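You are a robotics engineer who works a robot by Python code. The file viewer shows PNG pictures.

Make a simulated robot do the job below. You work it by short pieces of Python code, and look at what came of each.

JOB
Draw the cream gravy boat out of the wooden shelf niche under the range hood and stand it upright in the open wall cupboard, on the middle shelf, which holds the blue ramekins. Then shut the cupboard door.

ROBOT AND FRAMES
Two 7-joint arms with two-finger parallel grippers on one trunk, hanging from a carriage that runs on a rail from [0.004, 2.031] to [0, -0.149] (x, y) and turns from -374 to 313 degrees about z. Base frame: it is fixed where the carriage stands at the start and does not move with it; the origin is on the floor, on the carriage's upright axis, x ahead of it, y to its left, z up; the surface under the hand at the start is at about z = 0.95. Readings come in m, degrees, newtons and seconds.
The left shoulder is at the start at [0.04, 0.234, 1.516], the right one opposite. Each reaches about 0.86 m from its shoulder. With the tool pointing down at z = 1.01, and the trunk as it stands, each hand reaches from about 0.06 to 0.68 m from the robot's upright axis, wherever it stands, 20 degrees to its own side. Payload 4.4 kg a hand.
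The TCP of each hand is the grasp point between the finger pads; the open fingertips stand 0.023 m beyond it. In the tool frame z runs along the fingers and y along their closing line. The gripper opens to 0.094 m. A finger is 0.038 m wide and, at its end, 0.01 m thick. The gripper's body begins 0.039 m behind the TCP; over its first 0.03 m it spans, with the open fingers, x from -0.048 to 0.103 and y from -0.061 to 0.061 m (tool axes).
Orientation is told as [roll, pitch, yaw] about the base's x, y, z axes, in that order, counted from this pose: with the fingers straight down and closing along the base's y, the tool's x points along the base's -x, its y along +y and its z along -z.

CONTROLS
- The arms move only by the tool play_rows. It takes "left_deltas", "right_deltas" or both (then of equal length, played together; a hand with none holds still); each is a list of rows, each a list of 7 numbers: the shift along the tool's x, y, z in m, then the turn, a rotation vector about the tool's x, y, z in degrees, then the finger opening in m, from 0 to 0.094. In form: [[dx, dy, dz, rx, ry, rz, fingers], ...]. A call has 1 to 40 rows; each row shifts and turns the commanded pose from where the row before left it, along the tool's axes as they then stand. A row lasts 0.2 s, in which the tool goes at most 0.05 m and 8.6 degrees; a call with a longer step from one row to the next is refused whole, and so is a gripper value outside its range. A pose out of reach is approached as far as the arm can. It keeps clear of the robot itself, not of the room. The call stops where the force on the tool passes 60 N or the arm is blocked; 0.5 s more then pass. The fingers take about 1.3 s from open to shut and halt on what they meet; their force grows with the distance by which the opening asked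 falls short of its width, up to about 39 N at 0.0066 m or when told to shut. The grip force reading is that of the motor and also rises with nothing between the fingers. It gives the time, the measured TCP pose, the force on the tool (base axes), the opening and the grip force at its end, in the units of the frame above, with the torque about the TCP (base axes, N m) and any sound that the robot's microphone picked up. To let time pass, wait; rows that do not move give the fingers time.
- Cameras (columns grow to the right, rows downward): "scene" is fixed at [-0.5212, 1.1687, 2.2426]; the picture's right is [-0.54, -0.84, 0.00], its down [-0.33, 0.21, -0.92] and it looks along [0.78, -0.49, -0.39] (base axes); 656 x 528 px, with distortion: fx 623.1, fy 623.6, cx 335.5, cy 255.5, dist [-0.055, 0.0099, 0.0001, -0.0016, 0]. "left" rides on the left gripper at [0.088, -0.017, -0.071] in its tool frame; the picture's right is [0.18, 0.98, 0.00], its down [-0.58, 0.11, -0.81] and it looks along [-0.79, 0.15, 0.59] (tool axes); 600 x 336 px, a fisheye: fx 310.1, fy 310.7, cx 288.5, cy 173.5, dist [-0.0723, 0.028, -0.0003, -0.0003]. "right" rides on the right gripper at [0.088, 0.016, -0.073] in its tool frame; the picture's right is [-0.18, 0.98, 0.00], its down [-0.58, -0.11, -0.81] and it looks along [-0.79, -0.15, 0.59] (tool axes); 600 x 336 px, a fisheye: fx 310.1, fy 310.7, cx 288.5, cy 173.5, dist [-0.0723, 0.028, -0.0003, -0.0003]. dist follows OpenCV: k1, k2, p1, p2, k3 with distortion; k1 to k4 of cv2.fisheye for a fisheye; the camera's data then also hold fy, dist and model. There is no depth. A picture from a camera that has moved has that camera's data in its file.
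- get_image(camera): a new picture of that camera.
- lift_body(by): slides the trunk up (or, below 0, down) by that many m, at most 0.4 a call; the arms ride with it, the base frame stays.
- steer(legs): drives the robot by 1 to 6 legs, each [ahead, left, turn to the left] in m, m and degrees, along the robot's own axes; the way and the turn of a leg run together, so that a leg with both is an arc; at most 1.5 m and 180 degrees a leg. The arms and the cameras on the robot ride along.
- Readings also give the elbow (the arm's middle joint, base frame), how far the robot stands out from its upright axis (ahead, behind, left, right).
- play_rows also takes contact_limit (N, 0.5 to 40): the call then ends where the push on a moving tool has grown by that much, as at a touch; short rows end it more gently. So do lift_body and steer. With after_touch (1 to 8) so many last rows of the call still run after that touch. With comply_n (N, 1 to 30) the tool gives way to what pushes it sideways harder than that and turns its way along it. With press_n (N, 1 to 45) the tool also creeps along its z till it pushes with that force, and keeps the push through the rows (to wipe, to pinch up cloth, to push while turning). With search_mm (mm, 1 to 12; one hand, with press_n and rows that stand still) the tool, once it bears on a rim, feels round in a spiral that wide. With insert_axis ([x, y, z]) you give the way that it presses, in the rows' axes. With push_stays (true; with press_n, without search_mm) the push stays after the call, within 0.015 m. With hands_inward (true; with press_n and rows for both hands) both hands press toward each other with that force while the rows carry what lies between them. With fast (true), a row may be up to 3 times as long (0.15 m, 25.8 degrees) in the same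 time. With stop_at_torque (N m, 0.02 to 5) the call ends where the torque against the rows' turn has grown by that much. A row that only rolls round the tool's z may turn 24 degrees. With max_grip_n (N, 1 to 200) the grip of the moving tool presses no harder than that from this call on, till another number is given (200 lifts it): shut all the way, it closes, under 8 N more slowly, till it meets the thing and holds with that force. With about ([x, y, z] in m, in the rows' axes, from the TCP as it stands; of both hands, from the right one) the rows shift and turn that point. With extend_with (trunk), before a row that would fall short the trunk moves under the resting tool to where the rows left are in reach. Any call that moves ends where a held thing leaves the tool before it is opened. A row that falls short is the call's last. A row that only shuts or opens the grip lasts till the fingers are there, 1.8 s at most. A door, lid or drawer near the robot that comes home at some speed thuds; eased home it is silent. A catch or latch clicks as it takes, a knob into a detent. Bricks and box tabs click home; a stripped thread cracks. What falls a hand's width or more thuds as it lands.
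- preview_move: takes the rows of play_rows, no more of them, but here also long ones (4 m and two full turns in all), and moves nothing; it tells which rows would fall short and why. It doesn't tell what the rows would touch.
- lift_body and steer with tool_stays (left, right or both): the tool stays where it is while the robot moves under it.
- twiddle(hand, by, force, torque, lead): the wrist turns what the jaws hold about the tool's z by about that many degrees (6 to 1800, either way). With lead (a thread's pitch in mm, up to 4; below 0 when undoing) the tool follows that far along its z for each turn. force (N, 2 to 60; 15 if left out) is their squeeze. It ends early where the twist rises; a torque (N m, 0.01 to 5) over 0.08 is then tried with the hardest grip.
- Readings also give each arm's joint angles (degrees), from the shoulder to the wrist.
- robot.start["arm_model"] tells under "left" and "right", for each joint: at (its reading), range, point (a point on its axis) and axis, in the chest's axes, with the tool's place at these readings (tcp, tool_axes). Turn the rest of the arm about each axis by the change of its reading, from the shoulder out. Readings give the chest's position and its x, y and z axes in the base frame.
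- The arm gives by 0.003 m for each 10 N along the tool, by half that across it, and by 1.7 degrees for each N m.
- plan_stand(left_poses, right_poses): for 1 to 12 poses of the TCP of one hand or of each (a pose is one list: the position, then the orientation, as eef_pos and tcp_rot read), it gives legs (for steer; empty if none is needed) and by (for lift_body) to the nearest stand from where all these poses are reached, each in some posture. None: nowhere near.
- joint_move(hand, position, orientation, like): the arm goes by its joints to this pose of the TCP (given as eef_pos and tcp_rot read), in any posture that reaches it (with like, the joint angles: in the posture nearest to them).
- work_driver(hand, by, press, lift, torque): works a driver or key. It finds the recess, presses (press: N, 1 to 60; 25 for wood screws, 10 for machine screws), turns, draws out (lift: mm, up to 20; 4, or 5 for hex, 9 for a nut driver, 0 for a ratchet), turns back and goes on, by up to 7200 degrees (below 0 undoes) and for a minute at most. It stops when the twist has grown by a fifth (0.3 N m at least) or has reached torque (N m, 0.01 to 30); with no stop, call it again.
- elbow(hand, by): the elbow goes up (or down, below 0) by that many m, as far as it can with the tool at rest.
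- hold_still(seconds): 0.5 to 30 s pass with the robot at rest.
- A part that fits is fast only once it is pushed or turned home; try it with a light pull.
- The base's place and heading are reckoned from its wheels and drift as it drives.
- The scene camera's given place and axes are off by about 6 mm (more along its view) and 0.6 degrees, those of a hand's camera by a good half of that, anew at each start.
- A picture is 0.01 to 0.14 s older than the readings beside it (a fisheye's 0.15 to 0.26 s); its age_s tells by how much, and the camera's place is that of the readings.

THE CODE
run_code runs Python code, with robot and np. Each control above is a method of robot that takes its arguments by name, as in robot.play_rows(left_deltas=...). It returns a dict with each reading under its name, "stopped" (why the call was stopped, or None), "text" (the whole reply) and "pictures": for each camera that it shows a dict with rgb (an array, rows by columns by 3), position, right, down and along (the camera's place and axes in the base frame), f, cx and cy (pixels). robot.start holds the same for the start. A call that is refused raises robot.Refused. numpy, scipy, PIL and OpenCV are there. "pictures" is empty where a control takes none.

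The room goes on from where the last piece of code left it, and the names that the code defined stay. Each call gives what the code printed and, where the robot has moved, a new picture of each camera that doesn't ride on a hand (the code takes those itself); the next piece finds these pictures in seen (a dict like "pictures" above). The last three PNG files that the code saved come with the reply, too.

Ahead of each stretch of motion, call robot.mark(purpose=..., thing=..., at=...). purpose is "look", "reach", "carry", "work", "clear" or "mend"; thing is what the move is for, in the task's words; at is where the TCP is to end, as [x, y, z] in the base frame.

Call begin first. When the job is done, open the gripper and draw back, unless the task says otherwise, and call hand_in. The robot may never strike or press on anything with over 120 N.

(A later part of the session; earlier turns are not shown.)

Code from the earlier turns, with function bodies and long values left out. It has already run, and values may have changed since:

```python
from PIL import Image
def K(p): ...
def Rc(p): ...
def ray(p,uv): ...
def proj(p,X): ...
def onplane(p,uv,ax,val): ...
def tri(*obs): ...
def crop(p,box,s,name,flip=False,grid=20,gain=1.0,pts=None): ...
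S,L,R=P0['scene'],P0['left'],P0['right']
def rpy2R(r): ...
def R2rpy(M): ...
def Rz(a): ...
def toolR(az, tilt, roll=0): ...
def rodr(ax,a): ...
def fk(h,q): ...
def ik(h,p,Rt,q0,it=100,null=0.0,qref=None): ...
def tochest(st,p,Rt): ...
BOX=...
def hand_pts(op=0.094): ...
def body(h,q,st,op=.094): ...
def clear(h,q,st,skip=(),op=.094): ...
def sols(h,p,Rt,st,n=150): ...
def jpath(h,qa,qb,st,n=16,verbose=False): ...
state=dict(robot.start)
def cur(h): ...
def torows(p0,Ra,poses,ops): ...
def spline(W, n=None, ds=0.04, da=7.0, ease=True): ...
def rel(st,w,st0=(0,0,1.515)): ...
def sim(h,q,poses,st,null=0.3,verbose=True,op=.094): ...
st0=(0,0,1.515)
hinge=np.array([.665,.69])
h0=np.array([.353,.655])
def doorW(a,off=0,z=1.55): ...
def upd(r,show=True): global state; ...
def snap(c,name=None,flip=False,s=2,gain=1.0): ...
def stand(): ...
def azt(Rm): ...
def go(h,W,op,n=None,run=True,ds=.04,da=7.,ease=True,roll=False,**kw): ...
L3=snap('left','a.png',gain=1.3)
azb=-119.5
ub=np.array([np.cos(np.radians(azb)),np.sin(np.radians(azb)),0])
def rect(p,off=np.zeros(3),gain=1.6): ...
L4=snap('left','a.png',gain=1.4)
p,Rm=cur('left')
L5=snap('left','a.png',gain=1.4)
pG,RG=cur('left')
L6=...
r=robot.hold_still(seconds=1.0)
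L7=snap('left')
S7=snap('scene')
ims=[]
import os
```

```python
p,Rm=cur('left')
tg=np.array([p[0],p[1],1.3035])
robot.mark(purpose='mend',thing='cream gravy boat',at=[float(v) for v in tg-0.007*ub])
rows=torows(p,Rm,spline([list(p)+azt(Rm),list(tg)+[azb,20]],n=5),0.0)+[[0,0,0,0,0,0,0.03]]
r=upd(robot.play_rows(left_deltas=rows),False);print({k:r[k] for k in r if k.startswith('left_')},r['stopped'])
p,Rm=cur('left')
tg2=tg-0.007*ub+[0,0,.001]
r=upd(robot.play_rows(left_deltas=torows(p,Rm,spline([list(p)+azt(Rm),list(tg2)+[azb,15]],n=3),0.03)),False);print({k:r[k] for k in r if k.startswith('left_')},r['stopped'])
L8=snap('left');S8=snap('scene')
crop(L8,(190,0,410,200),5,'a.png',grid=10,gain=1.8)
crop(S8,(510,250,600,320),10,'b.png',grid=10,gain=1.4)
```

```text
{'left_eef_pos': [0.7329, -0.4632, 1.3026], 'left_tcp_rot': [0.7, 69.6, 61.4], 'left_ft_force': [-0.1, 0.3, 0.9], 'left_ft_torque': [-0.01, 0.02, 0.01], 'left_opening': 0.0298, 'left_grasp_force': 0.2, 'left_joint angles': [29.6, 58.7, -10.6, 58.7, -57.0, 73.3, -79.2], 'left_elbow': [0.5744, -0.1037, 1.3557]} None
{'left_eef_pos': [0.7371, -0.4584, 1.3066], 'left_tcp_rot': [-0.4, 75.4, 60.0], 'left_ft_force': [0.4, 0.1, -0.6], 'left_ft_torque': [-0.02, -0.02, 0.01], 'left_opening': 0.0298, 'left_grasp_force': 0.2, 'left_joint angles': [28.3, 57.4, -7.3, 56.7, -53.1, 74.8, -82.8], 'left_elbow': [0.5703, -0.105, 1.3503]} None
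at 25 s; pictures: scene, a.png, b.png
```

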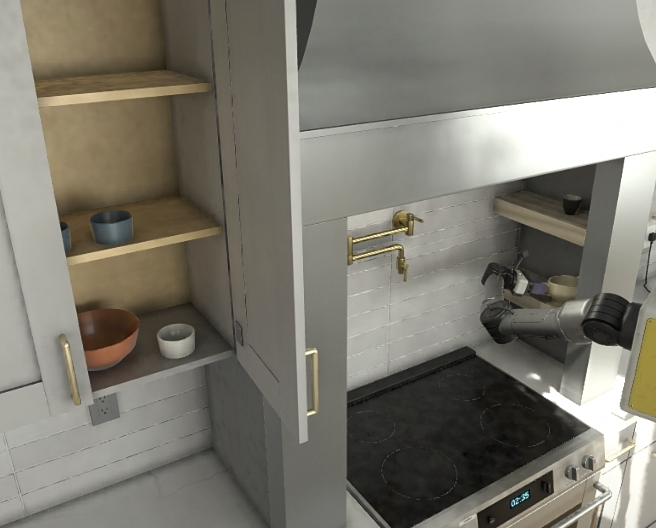

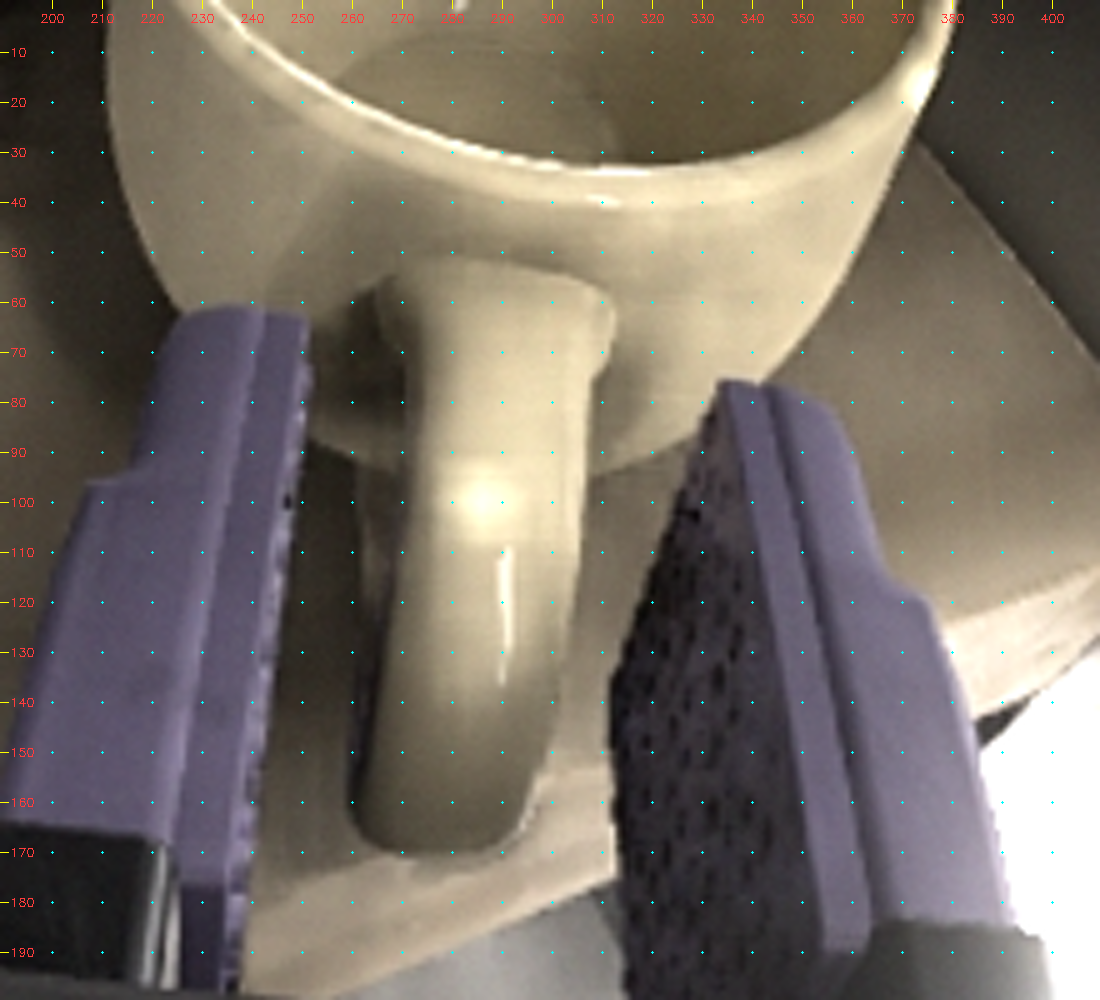

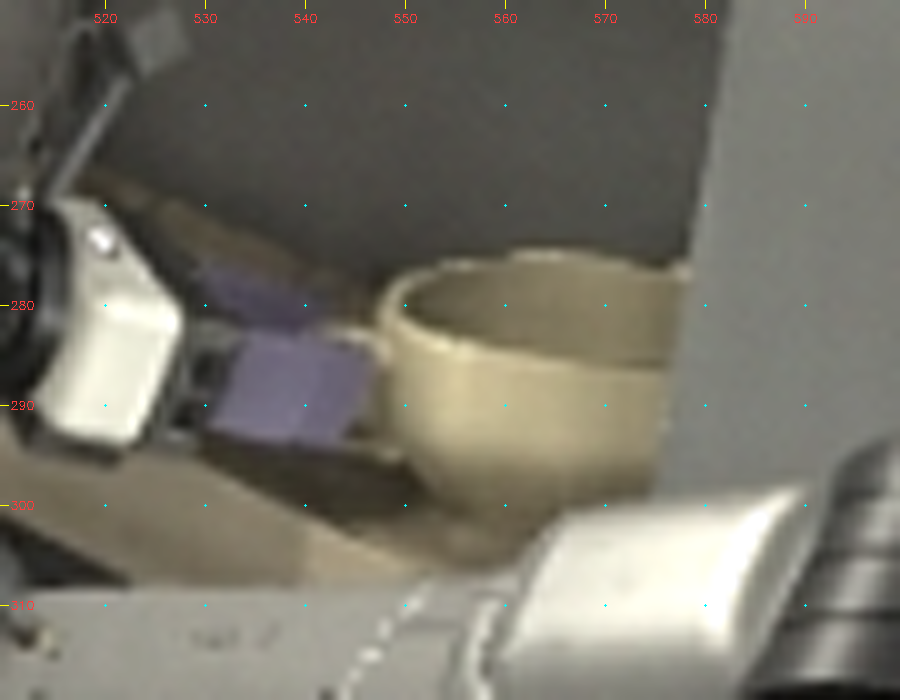

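```python
r=upd(robot.play_rows(left_deltas=[[-0.002,-0.0005,-0.003,0,0,0,0.03],[0,0,0,0,0,0,0.0]]),False)
print({k:r[k] for k in r if k.startswith('left_')},r['stopped'])
L9=snap('left')
crop(L9,(190,0,410,200),5,'a.png',grid=10,gain=1.8)
```

```text
{'left_eef_pos': [0.7373, -0.4544, 1.3051], 'left_tcp_rot': [0.1, 75.3, 60.3], 'left_ft_force': [-1.8, 0.4, 1.3], 'left_ft_torque': [0.01, 0.04, -0.07], 'left_opening': 0.0135, 'left_grasp_force': 39.2, 'left_joint angles': [28.1, 57.5, -7.3, 56.3, -53.0, 75.3, -83.1], 'left_elbow': [0.571, -0.1019, 1.3527]} None
at 26 s; pictures: scene, a.png
```

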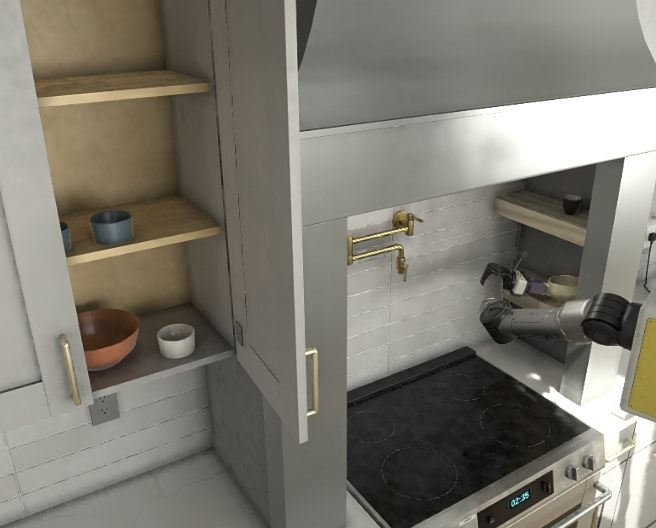

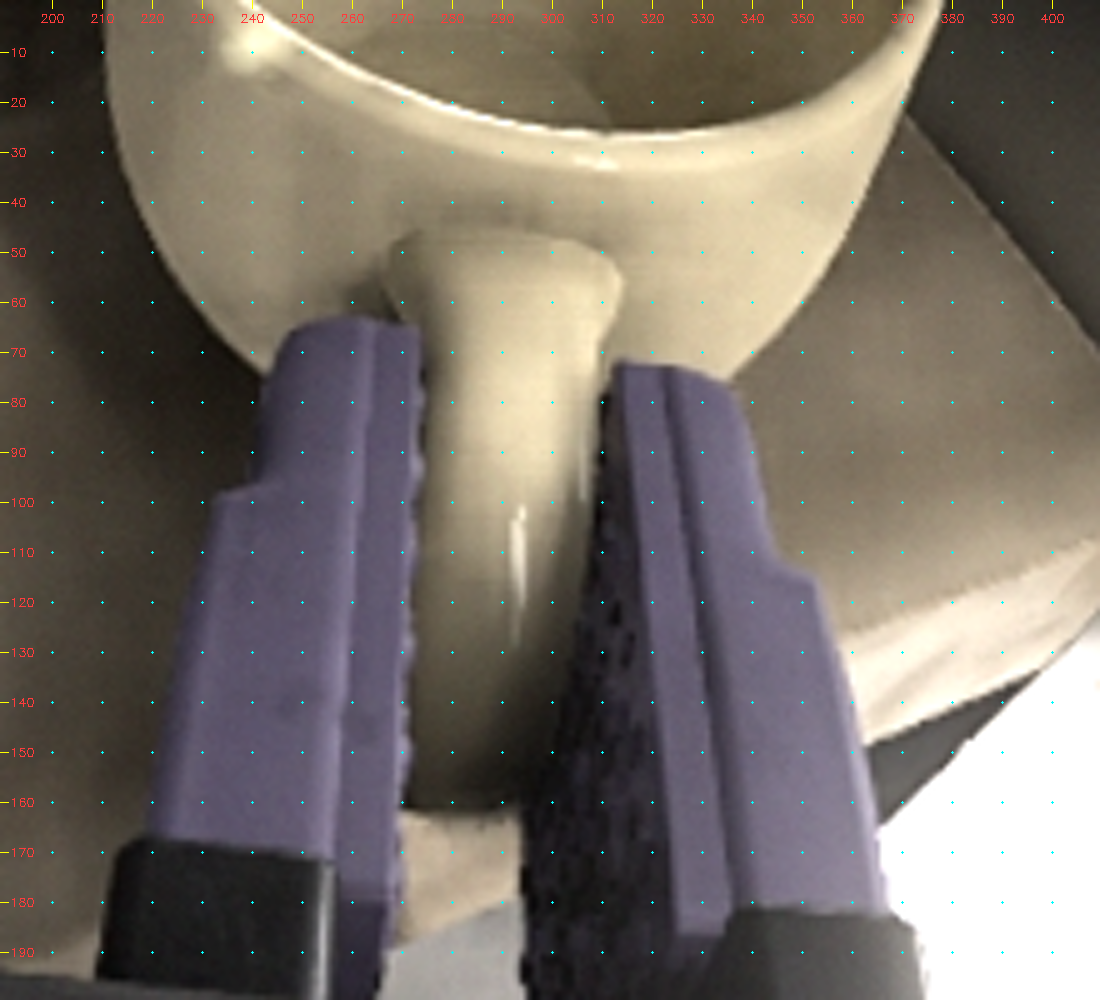

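```python
pG,RG=cur('left')
tgt=pG+[0,0,.025]
robot.mark(purpose='carry',thing='cream gravy boat',at=[float(v) for v in tgt])
rows=torows(pG,RG,spline([list(pG)+azt(RG),list(tgt)+azt(RG)],n=5),0.0)
r=upd(robot.play_rows(left_deltas=rows),False);print({k:r[k] for k in r if k.startswith('left_')},r['stopped'])
L10=snap('left');S10=snap('scene')
def side(ps,box,s,name,**kw):
    ims=[]
    for p_ in ps:
        crop(p_,box,s,'/tmp/t_.png',**kw);ims.append(np.array(Image.open('/tmp/t_.png')))
    Image.fromarray(np.hstack(ims)).save(name)
side([L9,L10],(190,0,410,200),3,'a.png',gain=1.8)
side([S8,S10],(510,250,600,320),8,'b.png',gain=1.4,grid=10)
```

```text
{'left_eef_pos': [0.7388, -0.4571, 1.3319], 'left_tcp_rot': [0.1, 75.3, 60.3], 'left_ft_force': [-0.3, -0.9, -4.3], 'left_ft_torque': [0.39, -0.22, 0.01], 'left_opening': 0.0136, 'left_grasp_force': 39.0, 'left_joint angles': [29.0, 59.2, -7.2, 58.8, -52.8, 74.8, -79.9], 'left_elbow': [0.5756, -0.0964, 1.3594]} None
at 27 s; pictures: scene, a.png, t_.png, b.png
```

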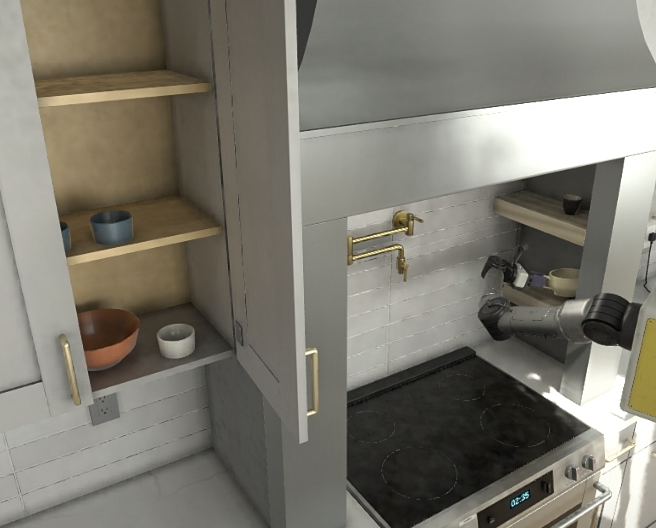

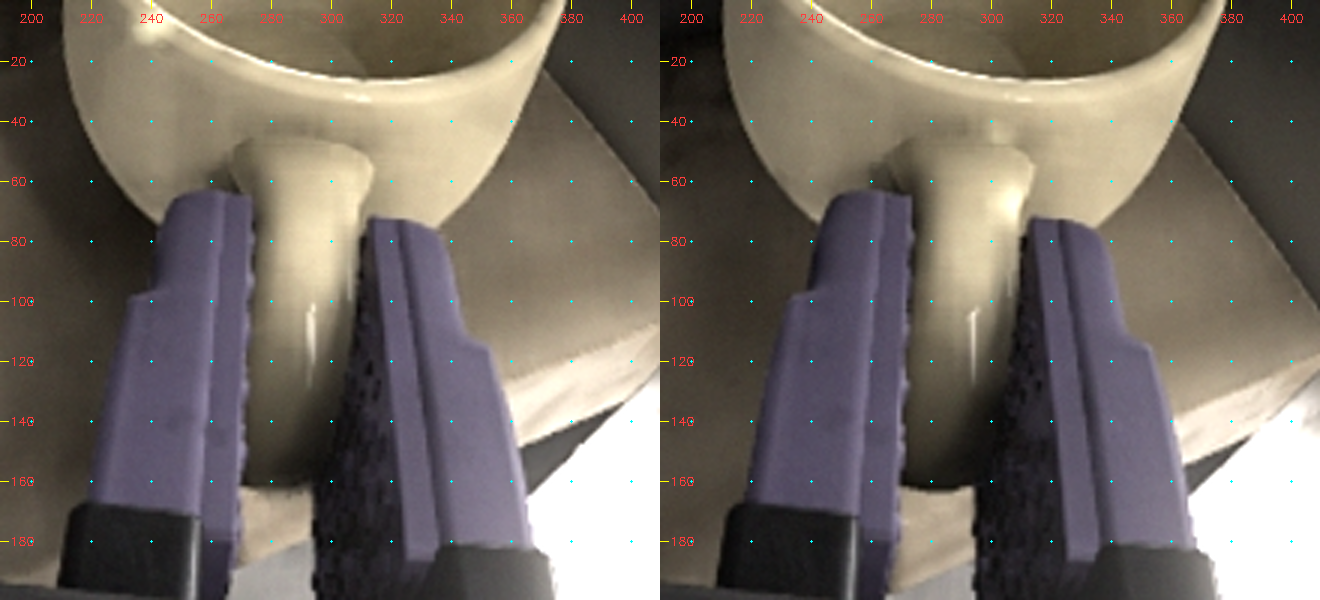

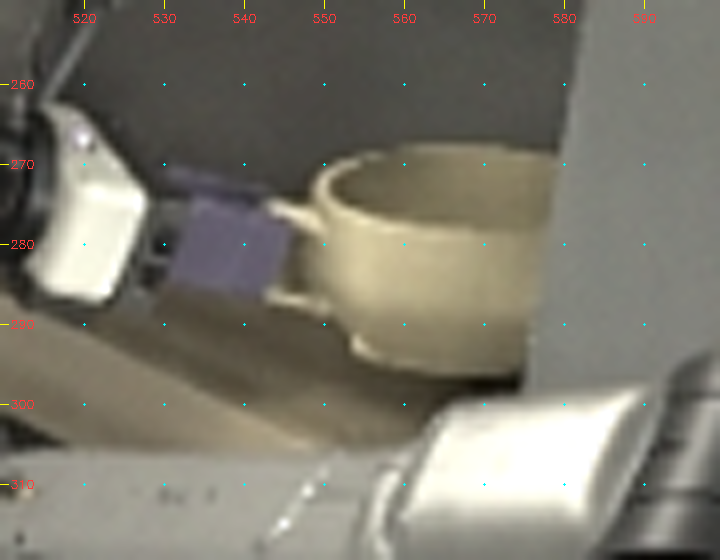

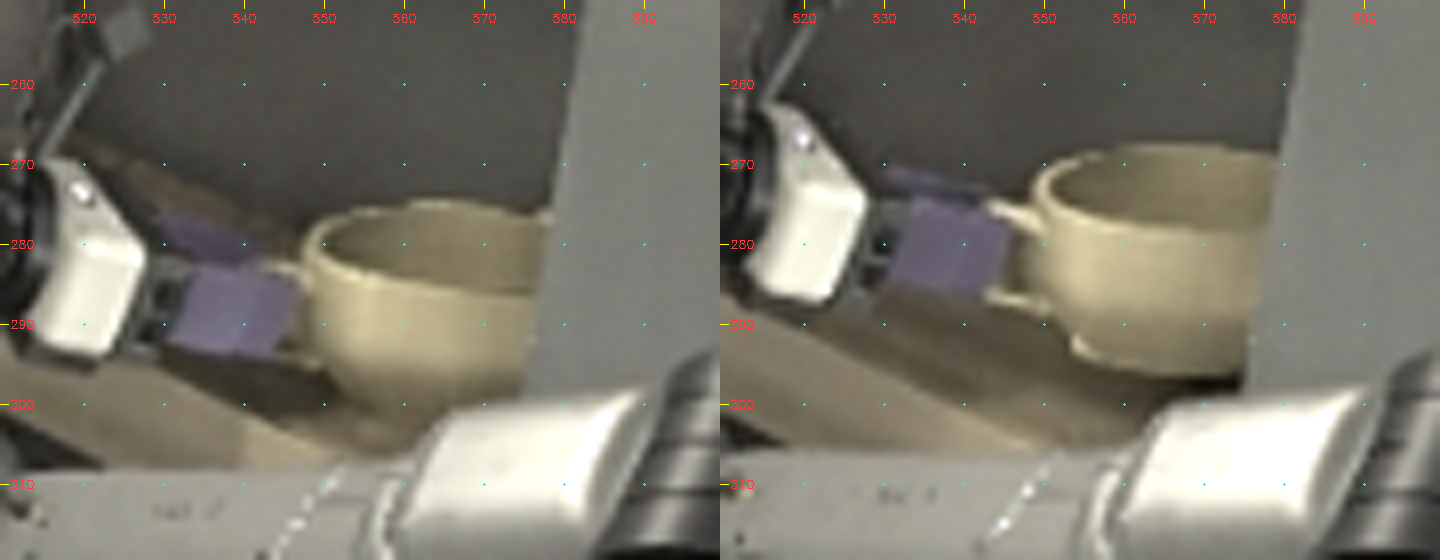

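```python
TL=14.7
def boatpts():
    o=[]
    for a in np.linspace(0,2*np.pi,12,endpoint=False):
        for zz,ra,rb in((.03,.07,.047),(-.02,.07,.047),(-.06,.045,.03)):
            o.append([.112+ra*np.cos(a),rb*np.sin(a),zz])
    o.append([.215,0,.04])
    return np.array(o)@toolR(0,TL)
BP=boatpts()
def boatclear(p,Rm,skip=()):
    Pp=p+BP@Rm.T;best=(9,)
    for k,(a,b) in BOX.items():
        if k in skip:continue
        d=np.linalg.norm(np.maximum(0,np.maximum(np.array(a)-Pp,Pp-np.array(b))),axis=1).min()
        if d<best[0]:best=(round(float(d),3),k)
    return best
st=stand();p0,Ra=cur('left');w0=list(p0)+azt(Ra);qL=np.array(state['left_joint angles'])
stD=(.74,0,1.515)
CC=[.29,.22,1.19,-58,TL]
W1=[w0,[.75,-.36,1.335,-116,TL],[.72,-.24,1.33,-110,TL],[.55,-.22,1.27,-118,TL],rel(st0,CC,st)]
print(np.round(W1[-1],3))
ps1=spline(W1,ds=.03);q1=sim('left',qL,ps1,st,op=.014)
print([boatclear(*p,skip=('shR1',)) for p in ps1])
W2=[rel(st0,CC,stD),[.46,1.0,1.42,-58,TL],[.47,.99,1.70,-55,TL],[.47,.92,1.86,-35,TL],[.56,.82,1.86,-10,TL],[.70,.79,1.85,0,TL]]
ps2=spline(W2,ds=.03);q2=sim('left',q1,ps2,stD,op=.014)
print([boatclear(*p) for p in ps2])
pp=spline(W1,n=15)+spline([rel(stD,w,st) for w in W2],n=25)
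print(robot.preview_move(left_deltas=torows(p0,Ra,pp,0.))['text'])
pr,Rr0=cur('right');qR=np.array(state['right_joint angles'])
RP=[.385,-.20,1.46,85,3,180]
def doorW(a,az,z=1.55,d=.014):
    v=Rz(-a)[:2,:2]@(h0-hinge)+hinge;return [v[0]-d*np.cos(np.radians(az)),v[1]-d*np.sin(np.radians(az)),z,az,0,180]
WRr=[list(pr)+azt(Rr0)+[180],rel(st0,RP,st)]
DW=[rel(st0,RP,stD)]+[doorW(a,90-a*62/90) for a in range(0,91,10)]
qq=sim('right',qR,spline(WRr,n=8),st)
sim('right',qq,spline(DW,n=22),stD)
print(robot.preview_move(right_deltas=torows(pr,Rr0,spline(WRr,n=8)+spline([rel(stD,w,st) for w in DW],n=22),.05))['text'])
```

```text
[   0.306   -0.332    1.191 -128.099   14.7  ]
0 [ 0.74 -0.45  1.33] [ 28.  60.  -7.  59. -51.  74. -80.] 0.0 [ 0.58 -0.09  1.36] (0.059, 'shR1', 'hand')
3 [ 0.75 -0.37  1.33] [  5.  69.   5.  67. -40.  70. -84.] 0.0 [ 0.58 -0.01  1.38] (0.107, 'shR1', 'hand')
6 [ 0.74 -0.29  1.33] [-27.  65.  36.  78. -40.  69. -82.] 0.0 [0.55 0.07 1.38] (0.071, 'faucet', 'fore')
9 [ 0.69 -0.23  1.32] [-33.  50.  51.  92. -51.  73. -74.] 0.0 [0.48 0.11 1.32] (0.091, 'faucet', 'fore')
12 [ 0.61 -0.22  1.29] [-34.  38.  52. 105. -58.  76. -72.] 0.0 [0.42 0.12 1.27] (0.161, 'faucet', 'fore')
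15 [ 0.53 -0.22  1.26] [-35.  28.  50. 116. -64.  78. -71.] 0.0 [0.36 0.13 1.24] (0.219, 'counter', 'upper')
18 [ 0.45 -0.24  1.24] [-36.  21.  42. 125. -71.  76. -72.] 0.0 [0.31 0.13 1.22] (0.199, 'counter', 'upper')
21 [ 0.37 -0.28  1.21] [-35.  17.  29. 130. -81.  70. -71.] 0.0 [0.29 0.12 1.21] (0.185, 'counter', 'upper')
24 [ 0.31 -0.33  1.19] [-32.  16.  15. 131. -91.  63. -68.] 0.0 [0.29 0.1  1.2 ] (0.171, 'counter', 'upper')
25 [ 0.31 -0.33  1.19] [-31.  17.  13. 131. -92.  61. -68.] 0.0 [0.29 0.1  1.2 ] (0.171, 'counter', 'upper')
[(0.008, 'sideR'), (0.026, 'sideR'), (0.052, 'pilR'), (0.056, 'pilR'), (0.063, 'pilR'), (0.066, 'pilR'), (0.067, 'pilR'), (0.068, 'pilR'), (0.065, 'pilR'), (0.055, 'pilR'), (0.057, 'pilR'), (0.062, 'pilR'), (0.067, 'pilR'), (0.073, 'pilR'), (0.09, 'pilR'), (0.108, 'pilR'), (0.119, 'pilR'), (0.128, 'pilR'), (0.141, 'pilR'), (0.154, 'pilR'), (0.165, 'pilR'), (0.18, 'pilR'), (0.185, 'counter'), (0.178, 'counter'), (0.173, 'counter'), (0.171, 'counter')]
0 [0.3  0.96 1.2 ] [-30.  19.  12. 131. -92.  60. -66.] 0.0 [-0.11  1.1   1.2 ] (0.2, 'counter', 'hand')
3 [0.36 0.98 1.25] [-19.  27.  11. 131. -92.  59. -53.] 0.0 [-0.04  1.15  1.19] (0.248, 'door', 'hand')
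6 [0.42 0.99 1.31] [ -5.  36.   8. 128. -91.  58. -40.] 0.0 [0.05 1.2  1.21] (0.194, 'door2', 'hand')
9 [0.46 1.   1.39] [ 10.  44.   3. 126. -89.  59. -29.] 0.0 [0.12 1.23 1.26] (0.154, 'door2', 'hand')
12 [0.46 1.   1.48] [ 25.  51.  -1. 126. -86.  59. -17.] 0.0 [0.17 1.26 1.31] (0.146, 'door2', 'hand')
15 [0.47 1.   1.57] [ 43.  55.  -8. 124. -83.  61.  -6.] 0.0 [0.21 1.28 1.38] (0.142, 'door2', 'hand')
18 [0.47 0.99 1.66] [ 64.  55. -18. 118. -81.  65.   2.] 0.0 [0.25 1.28 1.44] (0.141, 'door2', 'hand')
21 [0.47 0.98 1.75] [ 84.  53. -28. 110. -82.  70.  10.] 0.0 [0.28 1.26 1.52] (0.144, 'door2', 'hand')
24 [0.47 0.95 1.83] [104.  47. -41. 103. -90.  74.  22.] 0.0 [0.3  1.23 1.6 ] (0.152, 'door2', 'hand')
27 [0.49 0.88 1.86] [ 119.   38.  -59.  101. -107.   77.   44.] 0.0 [0.3  1.19 1.68] (0.111, 'door', 'hand')
30 [0.56 0.82 1.86] [ 127.   27.  -75.   89. -118.   77.   56.] 0.0 [0.31 1.12 1.73] (0.044, 'door', 'hand')
33 [0.64 0.8  1.86] [ 128.   16.  -86.   70. -121.   71.   57.] 0.0 [0.33 1.05 1.75] (0.015, 'door', 'hand')
36 [0.7  0.79 1.85] [ 127.    8.  -91.   53. -118.   63.   52.] 0.0 [0.34 1.   1.74] (0.009, 'door', 'hand')
[(0.137, 'sideL'), (0.13, 'sideL'), (0.123, 'sideL'), (0.12, 'sideL'), (0.12, 'pilL'), (0.124, 'pilL'), (0.121, 'door'), (0.109, 'door'), (0.1, 'door'), (0.097, 'door'), (0.098, 'door'), (0.098, 'door'), (0.097, 'door'), (0.097, 'door'), (0.097, 'door'), (0.096, 'door'), (0.096, 'door'), (0.095, 'door'), (0.095, 'door'), (0.094, 'door'), (0.093, 'door'), (0.091, 'door'), (0.088, 'door'), (0.086, 'door'), (0.082, 'door'), (0.079, 'door'), (0.074, 'door'), (0.061, 'door'), (0.045, 'cm'), (0.031, 'cm'), (0.03, 'cm'), (0.029, 'cm'), (0.028, 'cm'), (0.025, 'cm'), (0.023, 'cm'), (0.021, 'cm'), (0.02, 'cm')]
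every row is in reach
0 [ 0.08 -0.53  1.44] [  93.   55. -106.  134.   72.    6.   10.] 0.0 [-0.4  -0.57  1.52] (0.392, 'pilR', 'hand')
3 [ 0.01 -0.54  1.45] [ 110.   64. -125.  133.   37.   20.   45.] 0.0 [-0.45 -0.53  1.56] (0.454, 'pilR', 'hand')
6 [-0.05 -0.56  1.46] [ 104.   76. -115.  130.    7.   32.   75.] 0.0 [-0.5  -0.48  1.53] (0.516, 'pilR', 'hand')
7 [-0.06 -0.56  1.46] [  99.   78. -109.  130.    3.   34.   78.] 0.0 [-0.51 -0.48  1.52] (0.524, 'pilR', 'hand')
0 [0.38 0.54 1.47] [  95.   78. -103.  130.    1.   33.   82.] 0.0 [0.15 0.15 1.52] (0.064, 'pilL', 'hand')
3 [0.36 0.6  1.53] [ 95.  72. -92. 135.  -0.  27.  93.] 0.0 [0.18 0.16 1.53] (0.051, 'hdl', 'hand')
6 [0.35 0.69 1.55] [ 98.  58. -91. 141.   0.   1.  96.] 0.0 [0.26 0.21 1.55] (0.0, 'door', 'hand')
9 [0.36 0.78 1.55] [ 96.  38. -89. 140.   6. -30.  91.] 0.0 [0.35 0.3  1.55] (-0.012, 'hdl', 'fore')
12 [0.41 0.87 1.55] [ 92.  20. -85. 129.   8. -49.  86.] 0.0 [0.4  0.41 1.53] (-0.045, 'door', 'fore')
15 [0.47 0.93 1.55] [ 88.   7. -83. 111.   6. -57.  81.] 0.0 [0.42 0.49 1.51] (-0.05, 'door', 'fore')
18 [0.56 0.98 1.55] [ 87.  -4. -81.  90.   3. -58.  79.] 0.0 [0.41 0.56 1.5 ] (-0.047, 'door', 'fore')
21 [0.62 1.   1.55] [ 87. -11. -80.  73.   0. -55.  79.] 0.0 [0.4 0.6 1.5] (-0.05, 'door', 'fore')
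every row is in reach
at 27 s; pictures: scene
```

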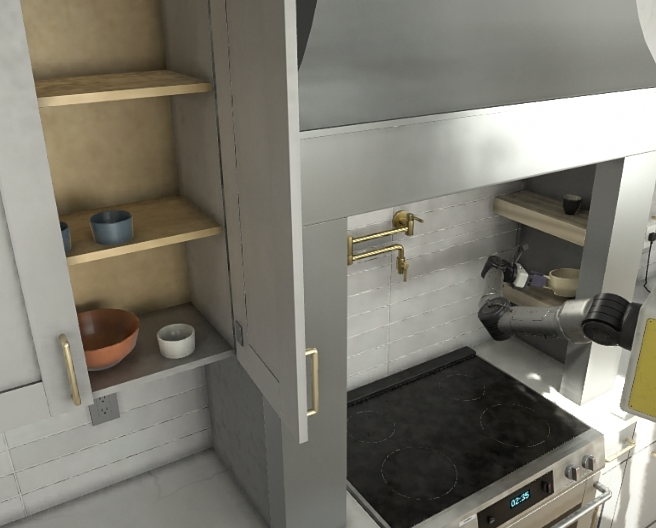

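```python
RP=[.385,-.19,1.44,88,3,180]
WRr=[list(pr)+azt(Rr0)+[180],rel(st0,RP,st)]
rl=torows(p0,Ra,ps1,0.);rr=torows(pr,Rr0,spline(WRr,n=len(ps1)),.094)
pv=robot.preview_move(left_deltas=rl,right_deltas=rr)['text'];print(pv)
if pv.startswith('every'):
    robot.mark(purpose='carry',thing='cream gravy boat',at=[float(v) for v in W1[-1][:3]])
    upd(robot.play_rows(left_deltas=rl,right_deltas=rr))
    L11=snap('left','b.png')
    def side(ps,box,s,name,**kw):
        ims=[]
        for p_ in ps:
            crop(p_,box,s,name,**kw);ims.append(np.array(Image.open(name)))
        Image.fromarray(np.hstack(ims)).save(name)
    side([L9,L11],(190,0,410,200),3,'a.png',gain=1.5)
```

```text
every row is in reach
clock: 32.4
left_eef_pos: [0.3068, -0.3319, 1.188]
left_tcp_rot: [-2.0, 75.4, 50.3]
left_ft_force: [-0.7, 0.1, -3.9]
left_ft_torque: [0.36, -0.26, 0.02]
left_opening: 0.0136
left_grasp_force: 38.7
left_joint angles: [-33.9, 29.1, 6.4, 130.5, -87.3, 47.4, -69.5]
left_elbow: [0.3542, 0.1174, 1.2239]
right_eef_pos: [-0.0482, -0.5609, 1.4411]
right_tcp_rot: [0.7, -86.8, 16.9]
right_ft_force: [0.2, -0.1, -0.2]
right_ft_torque: [0.04, 0.02, -0.02]
right_opening: 0.0939
right_grasp_force: 0.1
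right_joint angles: [109.9, 73.4, -125.2, 128.5, 12.0, 35.4, 66.6]
right_elbow: [-0.4916, -0.4956, 1.5479]
left joints allow a turn about the tool's z of: [100.0, -360.0]
right joints allow a turn about the tool's z of: [120.0, -320.0]
trunk travel left (down, up): [-0.652, 0.118]
robot x, y, heading: [0.0024, -0.1375, -70.2]
stands out: [0.445, 0.185, 0.494, 0.663]
chest position: [-0.0003, -0.1355, 1.5169]
chest axes: [[0.3404, -0.9403, -0.0001], [0.9403, 0.3404, -0.0001], [0.0001, -0.0001, 1.0]]
at 32 s; pictures: scene, b.png, a.png
```

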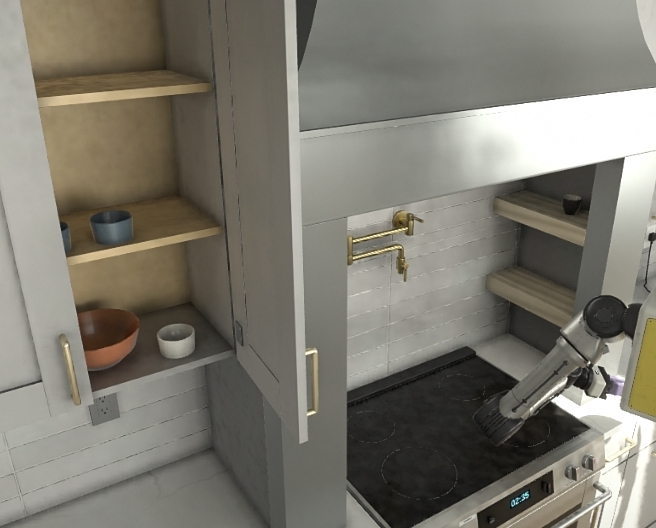

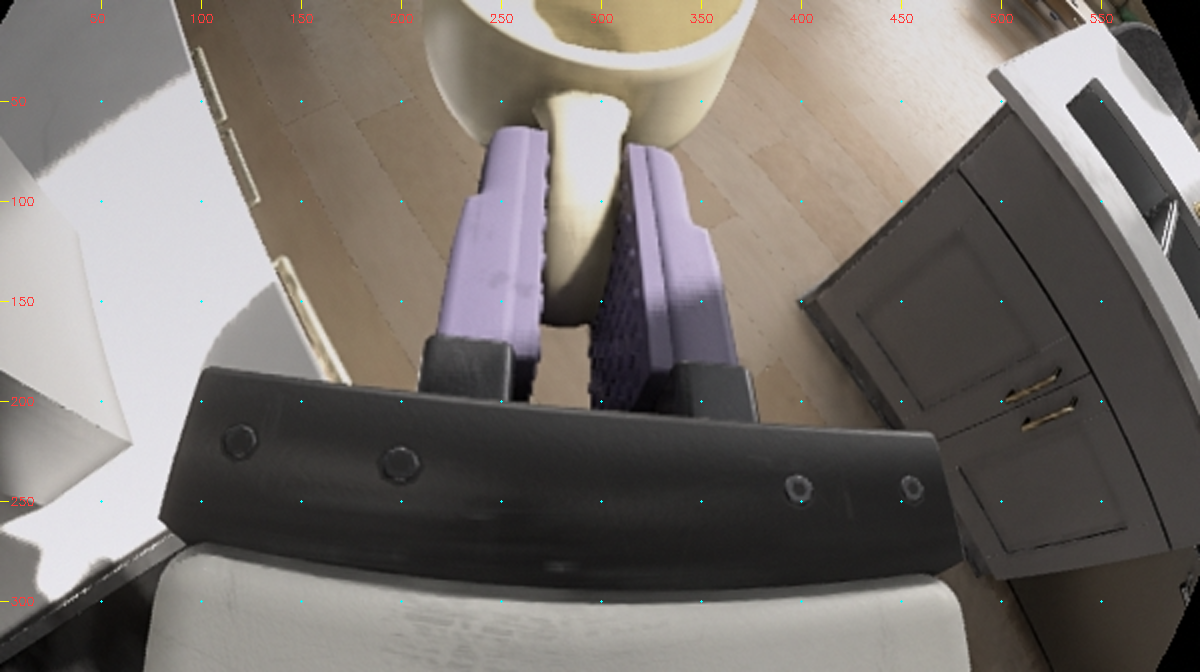

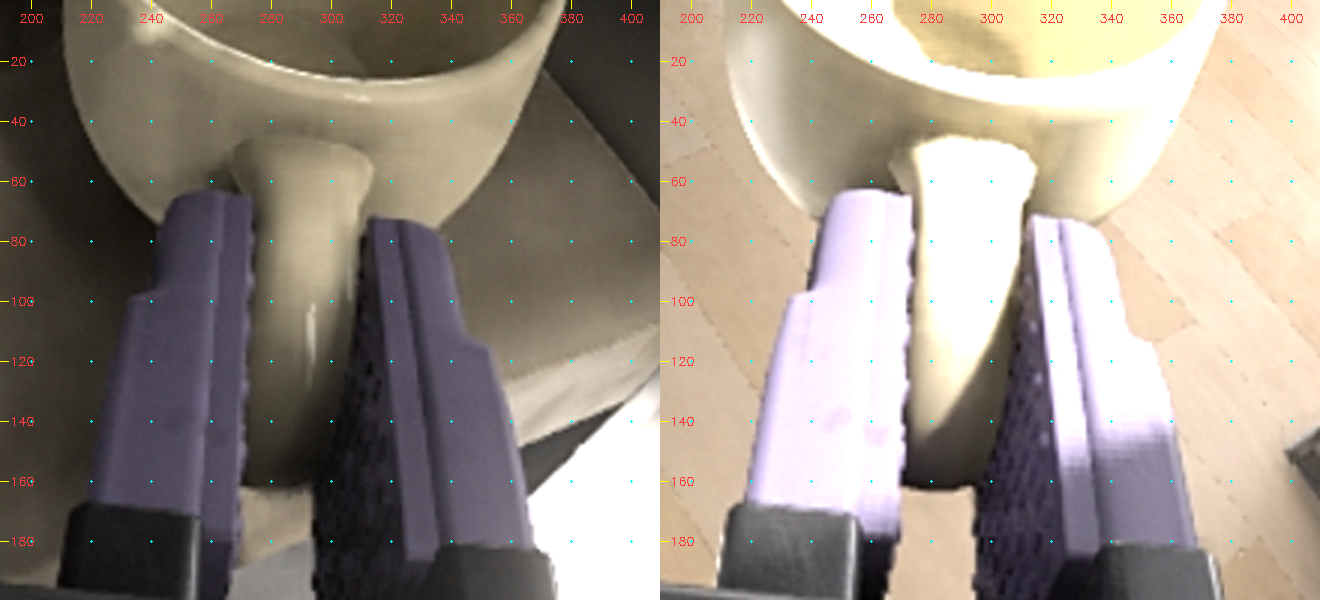

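```python
st=stand();qL=np.array(state['left_joint angles']);qR=np.array(state['right_joint angles']);p0,Ra=cur('left');w0=list(p0)+azt(Ra)
stD=(.755,-6,1.515);mins=[]
for s in np.linspace(0,1,21):
    s_=(st[0]+(stD[0]-st[0])*s,st[1]+(stD[1]-st[1])*s,st[2]);w=rel(st,w0,s_)
    c=(clear('left',qL,s_,op=.014),clear('right',qR,s_),boatclear(np.array(w[:3]),toolR(*w[3:])));mins.append(min(c))
print(mins)
if min(mins)[0]>.05:
    th=stD[1]-st[1];sinc=np.sin(np.radians(th/2))/np.radians(th/2)
    dl=np.linspace(0,th/2,500);dl=dl[np.argmin(np.abs(np.cos(np.radians(dl))-sinc*np.cos(np.radians(th/2-dl))))]
    m=(stD[0]-st[0])/np.cos(np.radians(dl));a=np.radians(90-st[1]-dl)
    leg=[float(m*np.cos(a)),float(m*np.sin(a)),float(th)];print(leg)
    robot.mark(purpose='carry',thing='cream gravy boat',at=[float(v) for v in rel(st,w0,stD)[:3]])
    upd(robot.steer(legs=[leg]));print(stand())
    L12=snap('left','a.png');R12=snap('right','b.png',True)
```

```text
[(0.168, 'counter'), (0.168, 'counter'), (0.168, 'counter'), (0.168, 'counter'), (0.168, 'counter'), (0.168, 'counter'), (0.168, 'counter'), (0.154, 'pilL', 'fore'), (0.128, 'pilL', 'fore'), (0.096, 'pilL', 'fore'), (0.077, 'pilL', 'fore'), (0.076, 'pilL', 'hand'), (0.082, 'pilL', 'hand'), (0.086, 'pilL', 'hand'), (0.091, 'pilL'), (0.087, 'pilL'), (0.086, 'pilL'), (0.085, 'pilL'), (0.088, 'sideL'), (0.096, 'pilL', 'hand'), (0.083, 'pilL', 'hand')]
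[-0.7193879459613266, 0.6288944024053927, 64.09912984362491]
clock: 37.5
left_eef_pos: [0.3116, 0.9258, 1.1876]
left_tcp_rot: [-1.2, 75.1, 114.6]
left_ft_force: [0.1, 0.0, -4.4]
left_ft_torque: [0.41, 0.19, 0.0]
left_opening: 0.0136
left_grasp_force: 38.9
left_joint angles: [-33.7, 29.5, 6.4, 130.5, -87.3, 47.8, -69.1]
left_elbow: [-0.067, 1.1681, 1.2297]
right_eef_pos: [0.3637, 0.507, 1.4425]
right_tcp_rot: [0.6, -86.8, 81.0]
right_ft_force: [-1.1, -0.5, 0.0]
right_ft_torque: [-0.01, 0.02, 0.02]
right_opening: 0.0939
right_grasp_force: 0.0
right_joint angles: [109.9, 73.4, -125.2, 128.5, 12.0, 35.4, 66.5]
right_elbow: [0.1098, 0.1362, 1.5427]
trunk travel left (down, up): [-0.653, 0.117]
robot x, y, heading: [-0.0032, 0.7395, -6.3]
stands out: [0.445, 0.183, 0.496, 0.663]
chest position: [0.0009, 0.7352, 1.516]
chest axes: [[0.9944, -0.1058, -0.0001], [0.1058, 0.9944, -0.0001], [0.0001, 0.0001, 1.0]]
cut short: leg 1
(0.7352, -6.0731837294513955, 1.516)
at 37 s; pictures: scene, a.png, b.png
```

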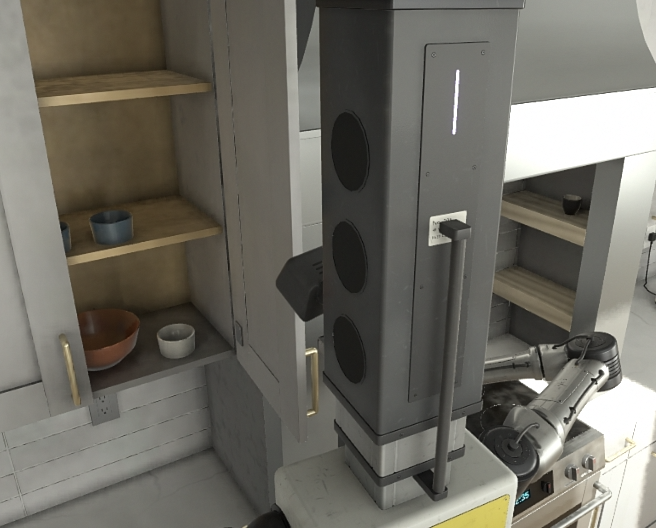

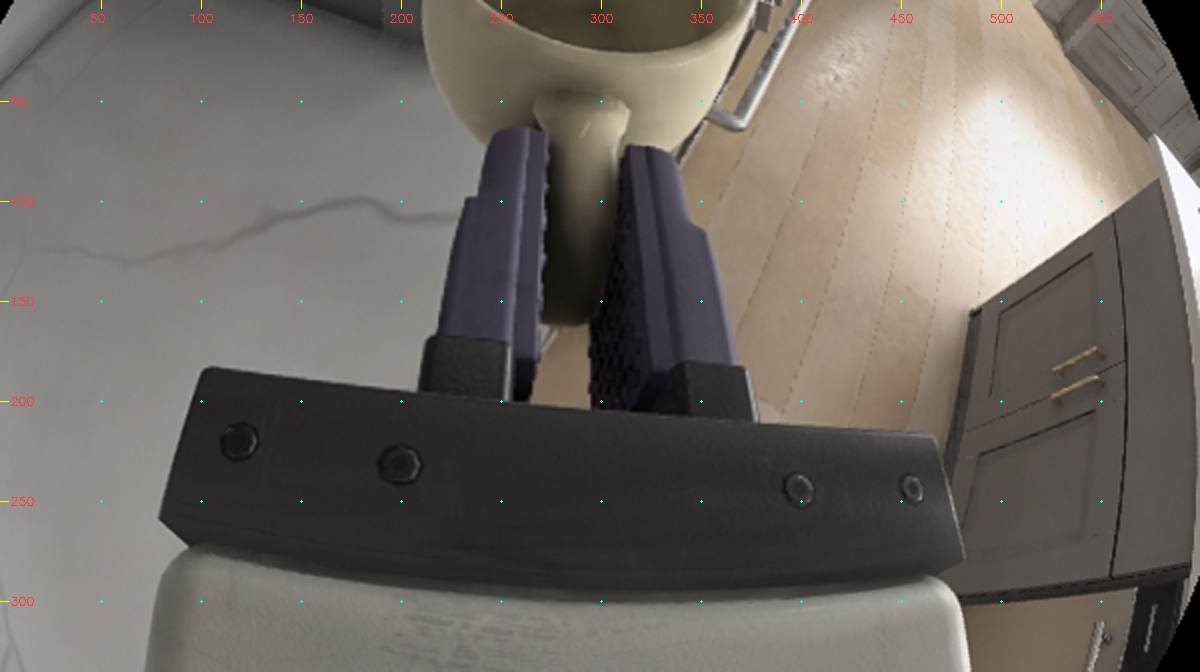

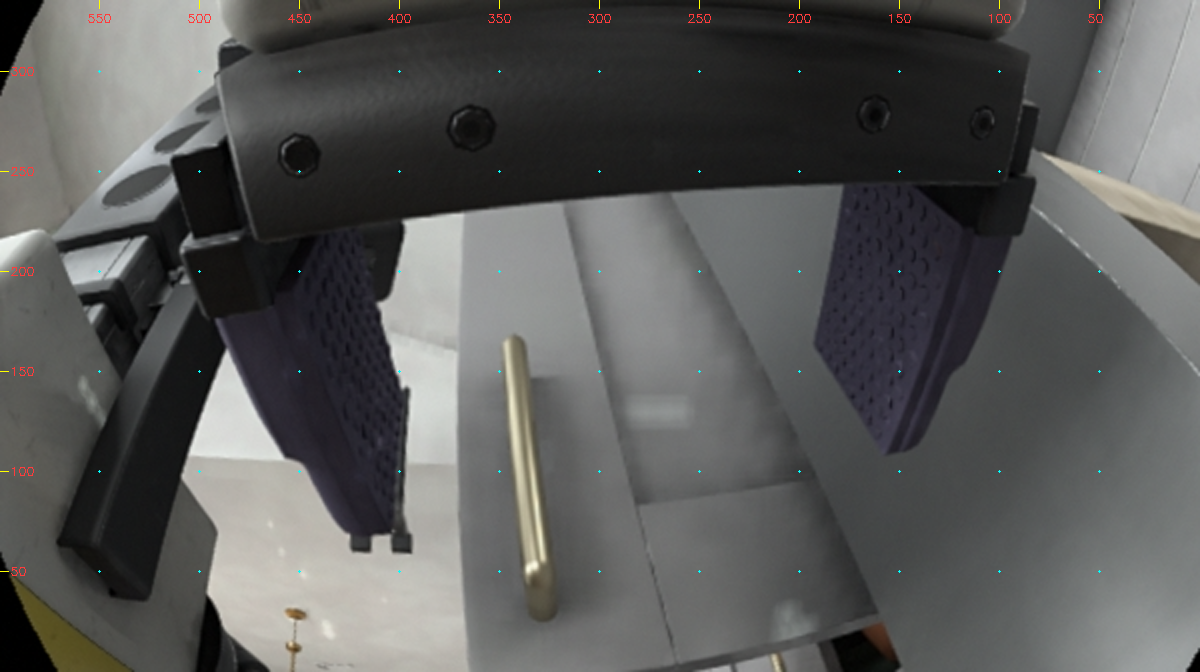

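```python
crop(R12,(140,0,380,240),5,'a.png',flip=True,grid=10,gain=1.2)
crop(S,(220,300,335,450),8,'b.png',grid=10,gain=1.2)
print('bar top',tri((S,(315.3,350)),(R12,(343,164))),'bar bottom',tri((S,(315.5,412)),(R12,(330.5,48))))
print('post base low',tri((S,(306,415)),(R12,(329,31))))
print('door edge',[onplane(R12,uv,1,.69) for uv in[(367,5),(370.5,120),(368,220)]])
print('door bottom',[onplane(R12,uv,1,.69) for uv in[(262,3),(165,27)]])
print('pillar',[onplane(R12,uv,0,.505) for uv in[(163,28),(197,95),(264,237)]],[onplane(R12,uv,0,.505) for uv in[(80,228),(10,160)]])
print('panel corner',tri((R12,(281,83)),(L,(479,23))))
```

```text
bar top (array([0.3578, 0.6541, 1.6132]), [0.003, 0.003]) bar bottom (array([0.3568, 0.6577, 1.4731]), [0.0042, 0.0042])
post base low (array([0.3593, 0.6788, 1.4697]), [0.0016, 0.0016])
door edge [array([0.3254, 0.69  , 1.4516]), array([0.3268, 0.69  , 1.5857]), array([0.326 , 0.69  , 1.8007])]
door bottom [array([0.4156, 0.69  , 1.4413]), array([0.5204, 0.69  , 1.4438])]
pillar [array([0.505 , 0.665 , 1.4359]), array([0.505 , 0.6723, 1.5242]), array([0.505 , 0.6643, 1.8267])] [array([0.505 , 0.4831, 1.4773]), array([0.505 , 0.4828, 1.4092])]
panel corner (array([0.4113, 0.6834, 1.5268]), [0.0032, 0.0032])
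at 37 s; pictures: a.png, b.png
```

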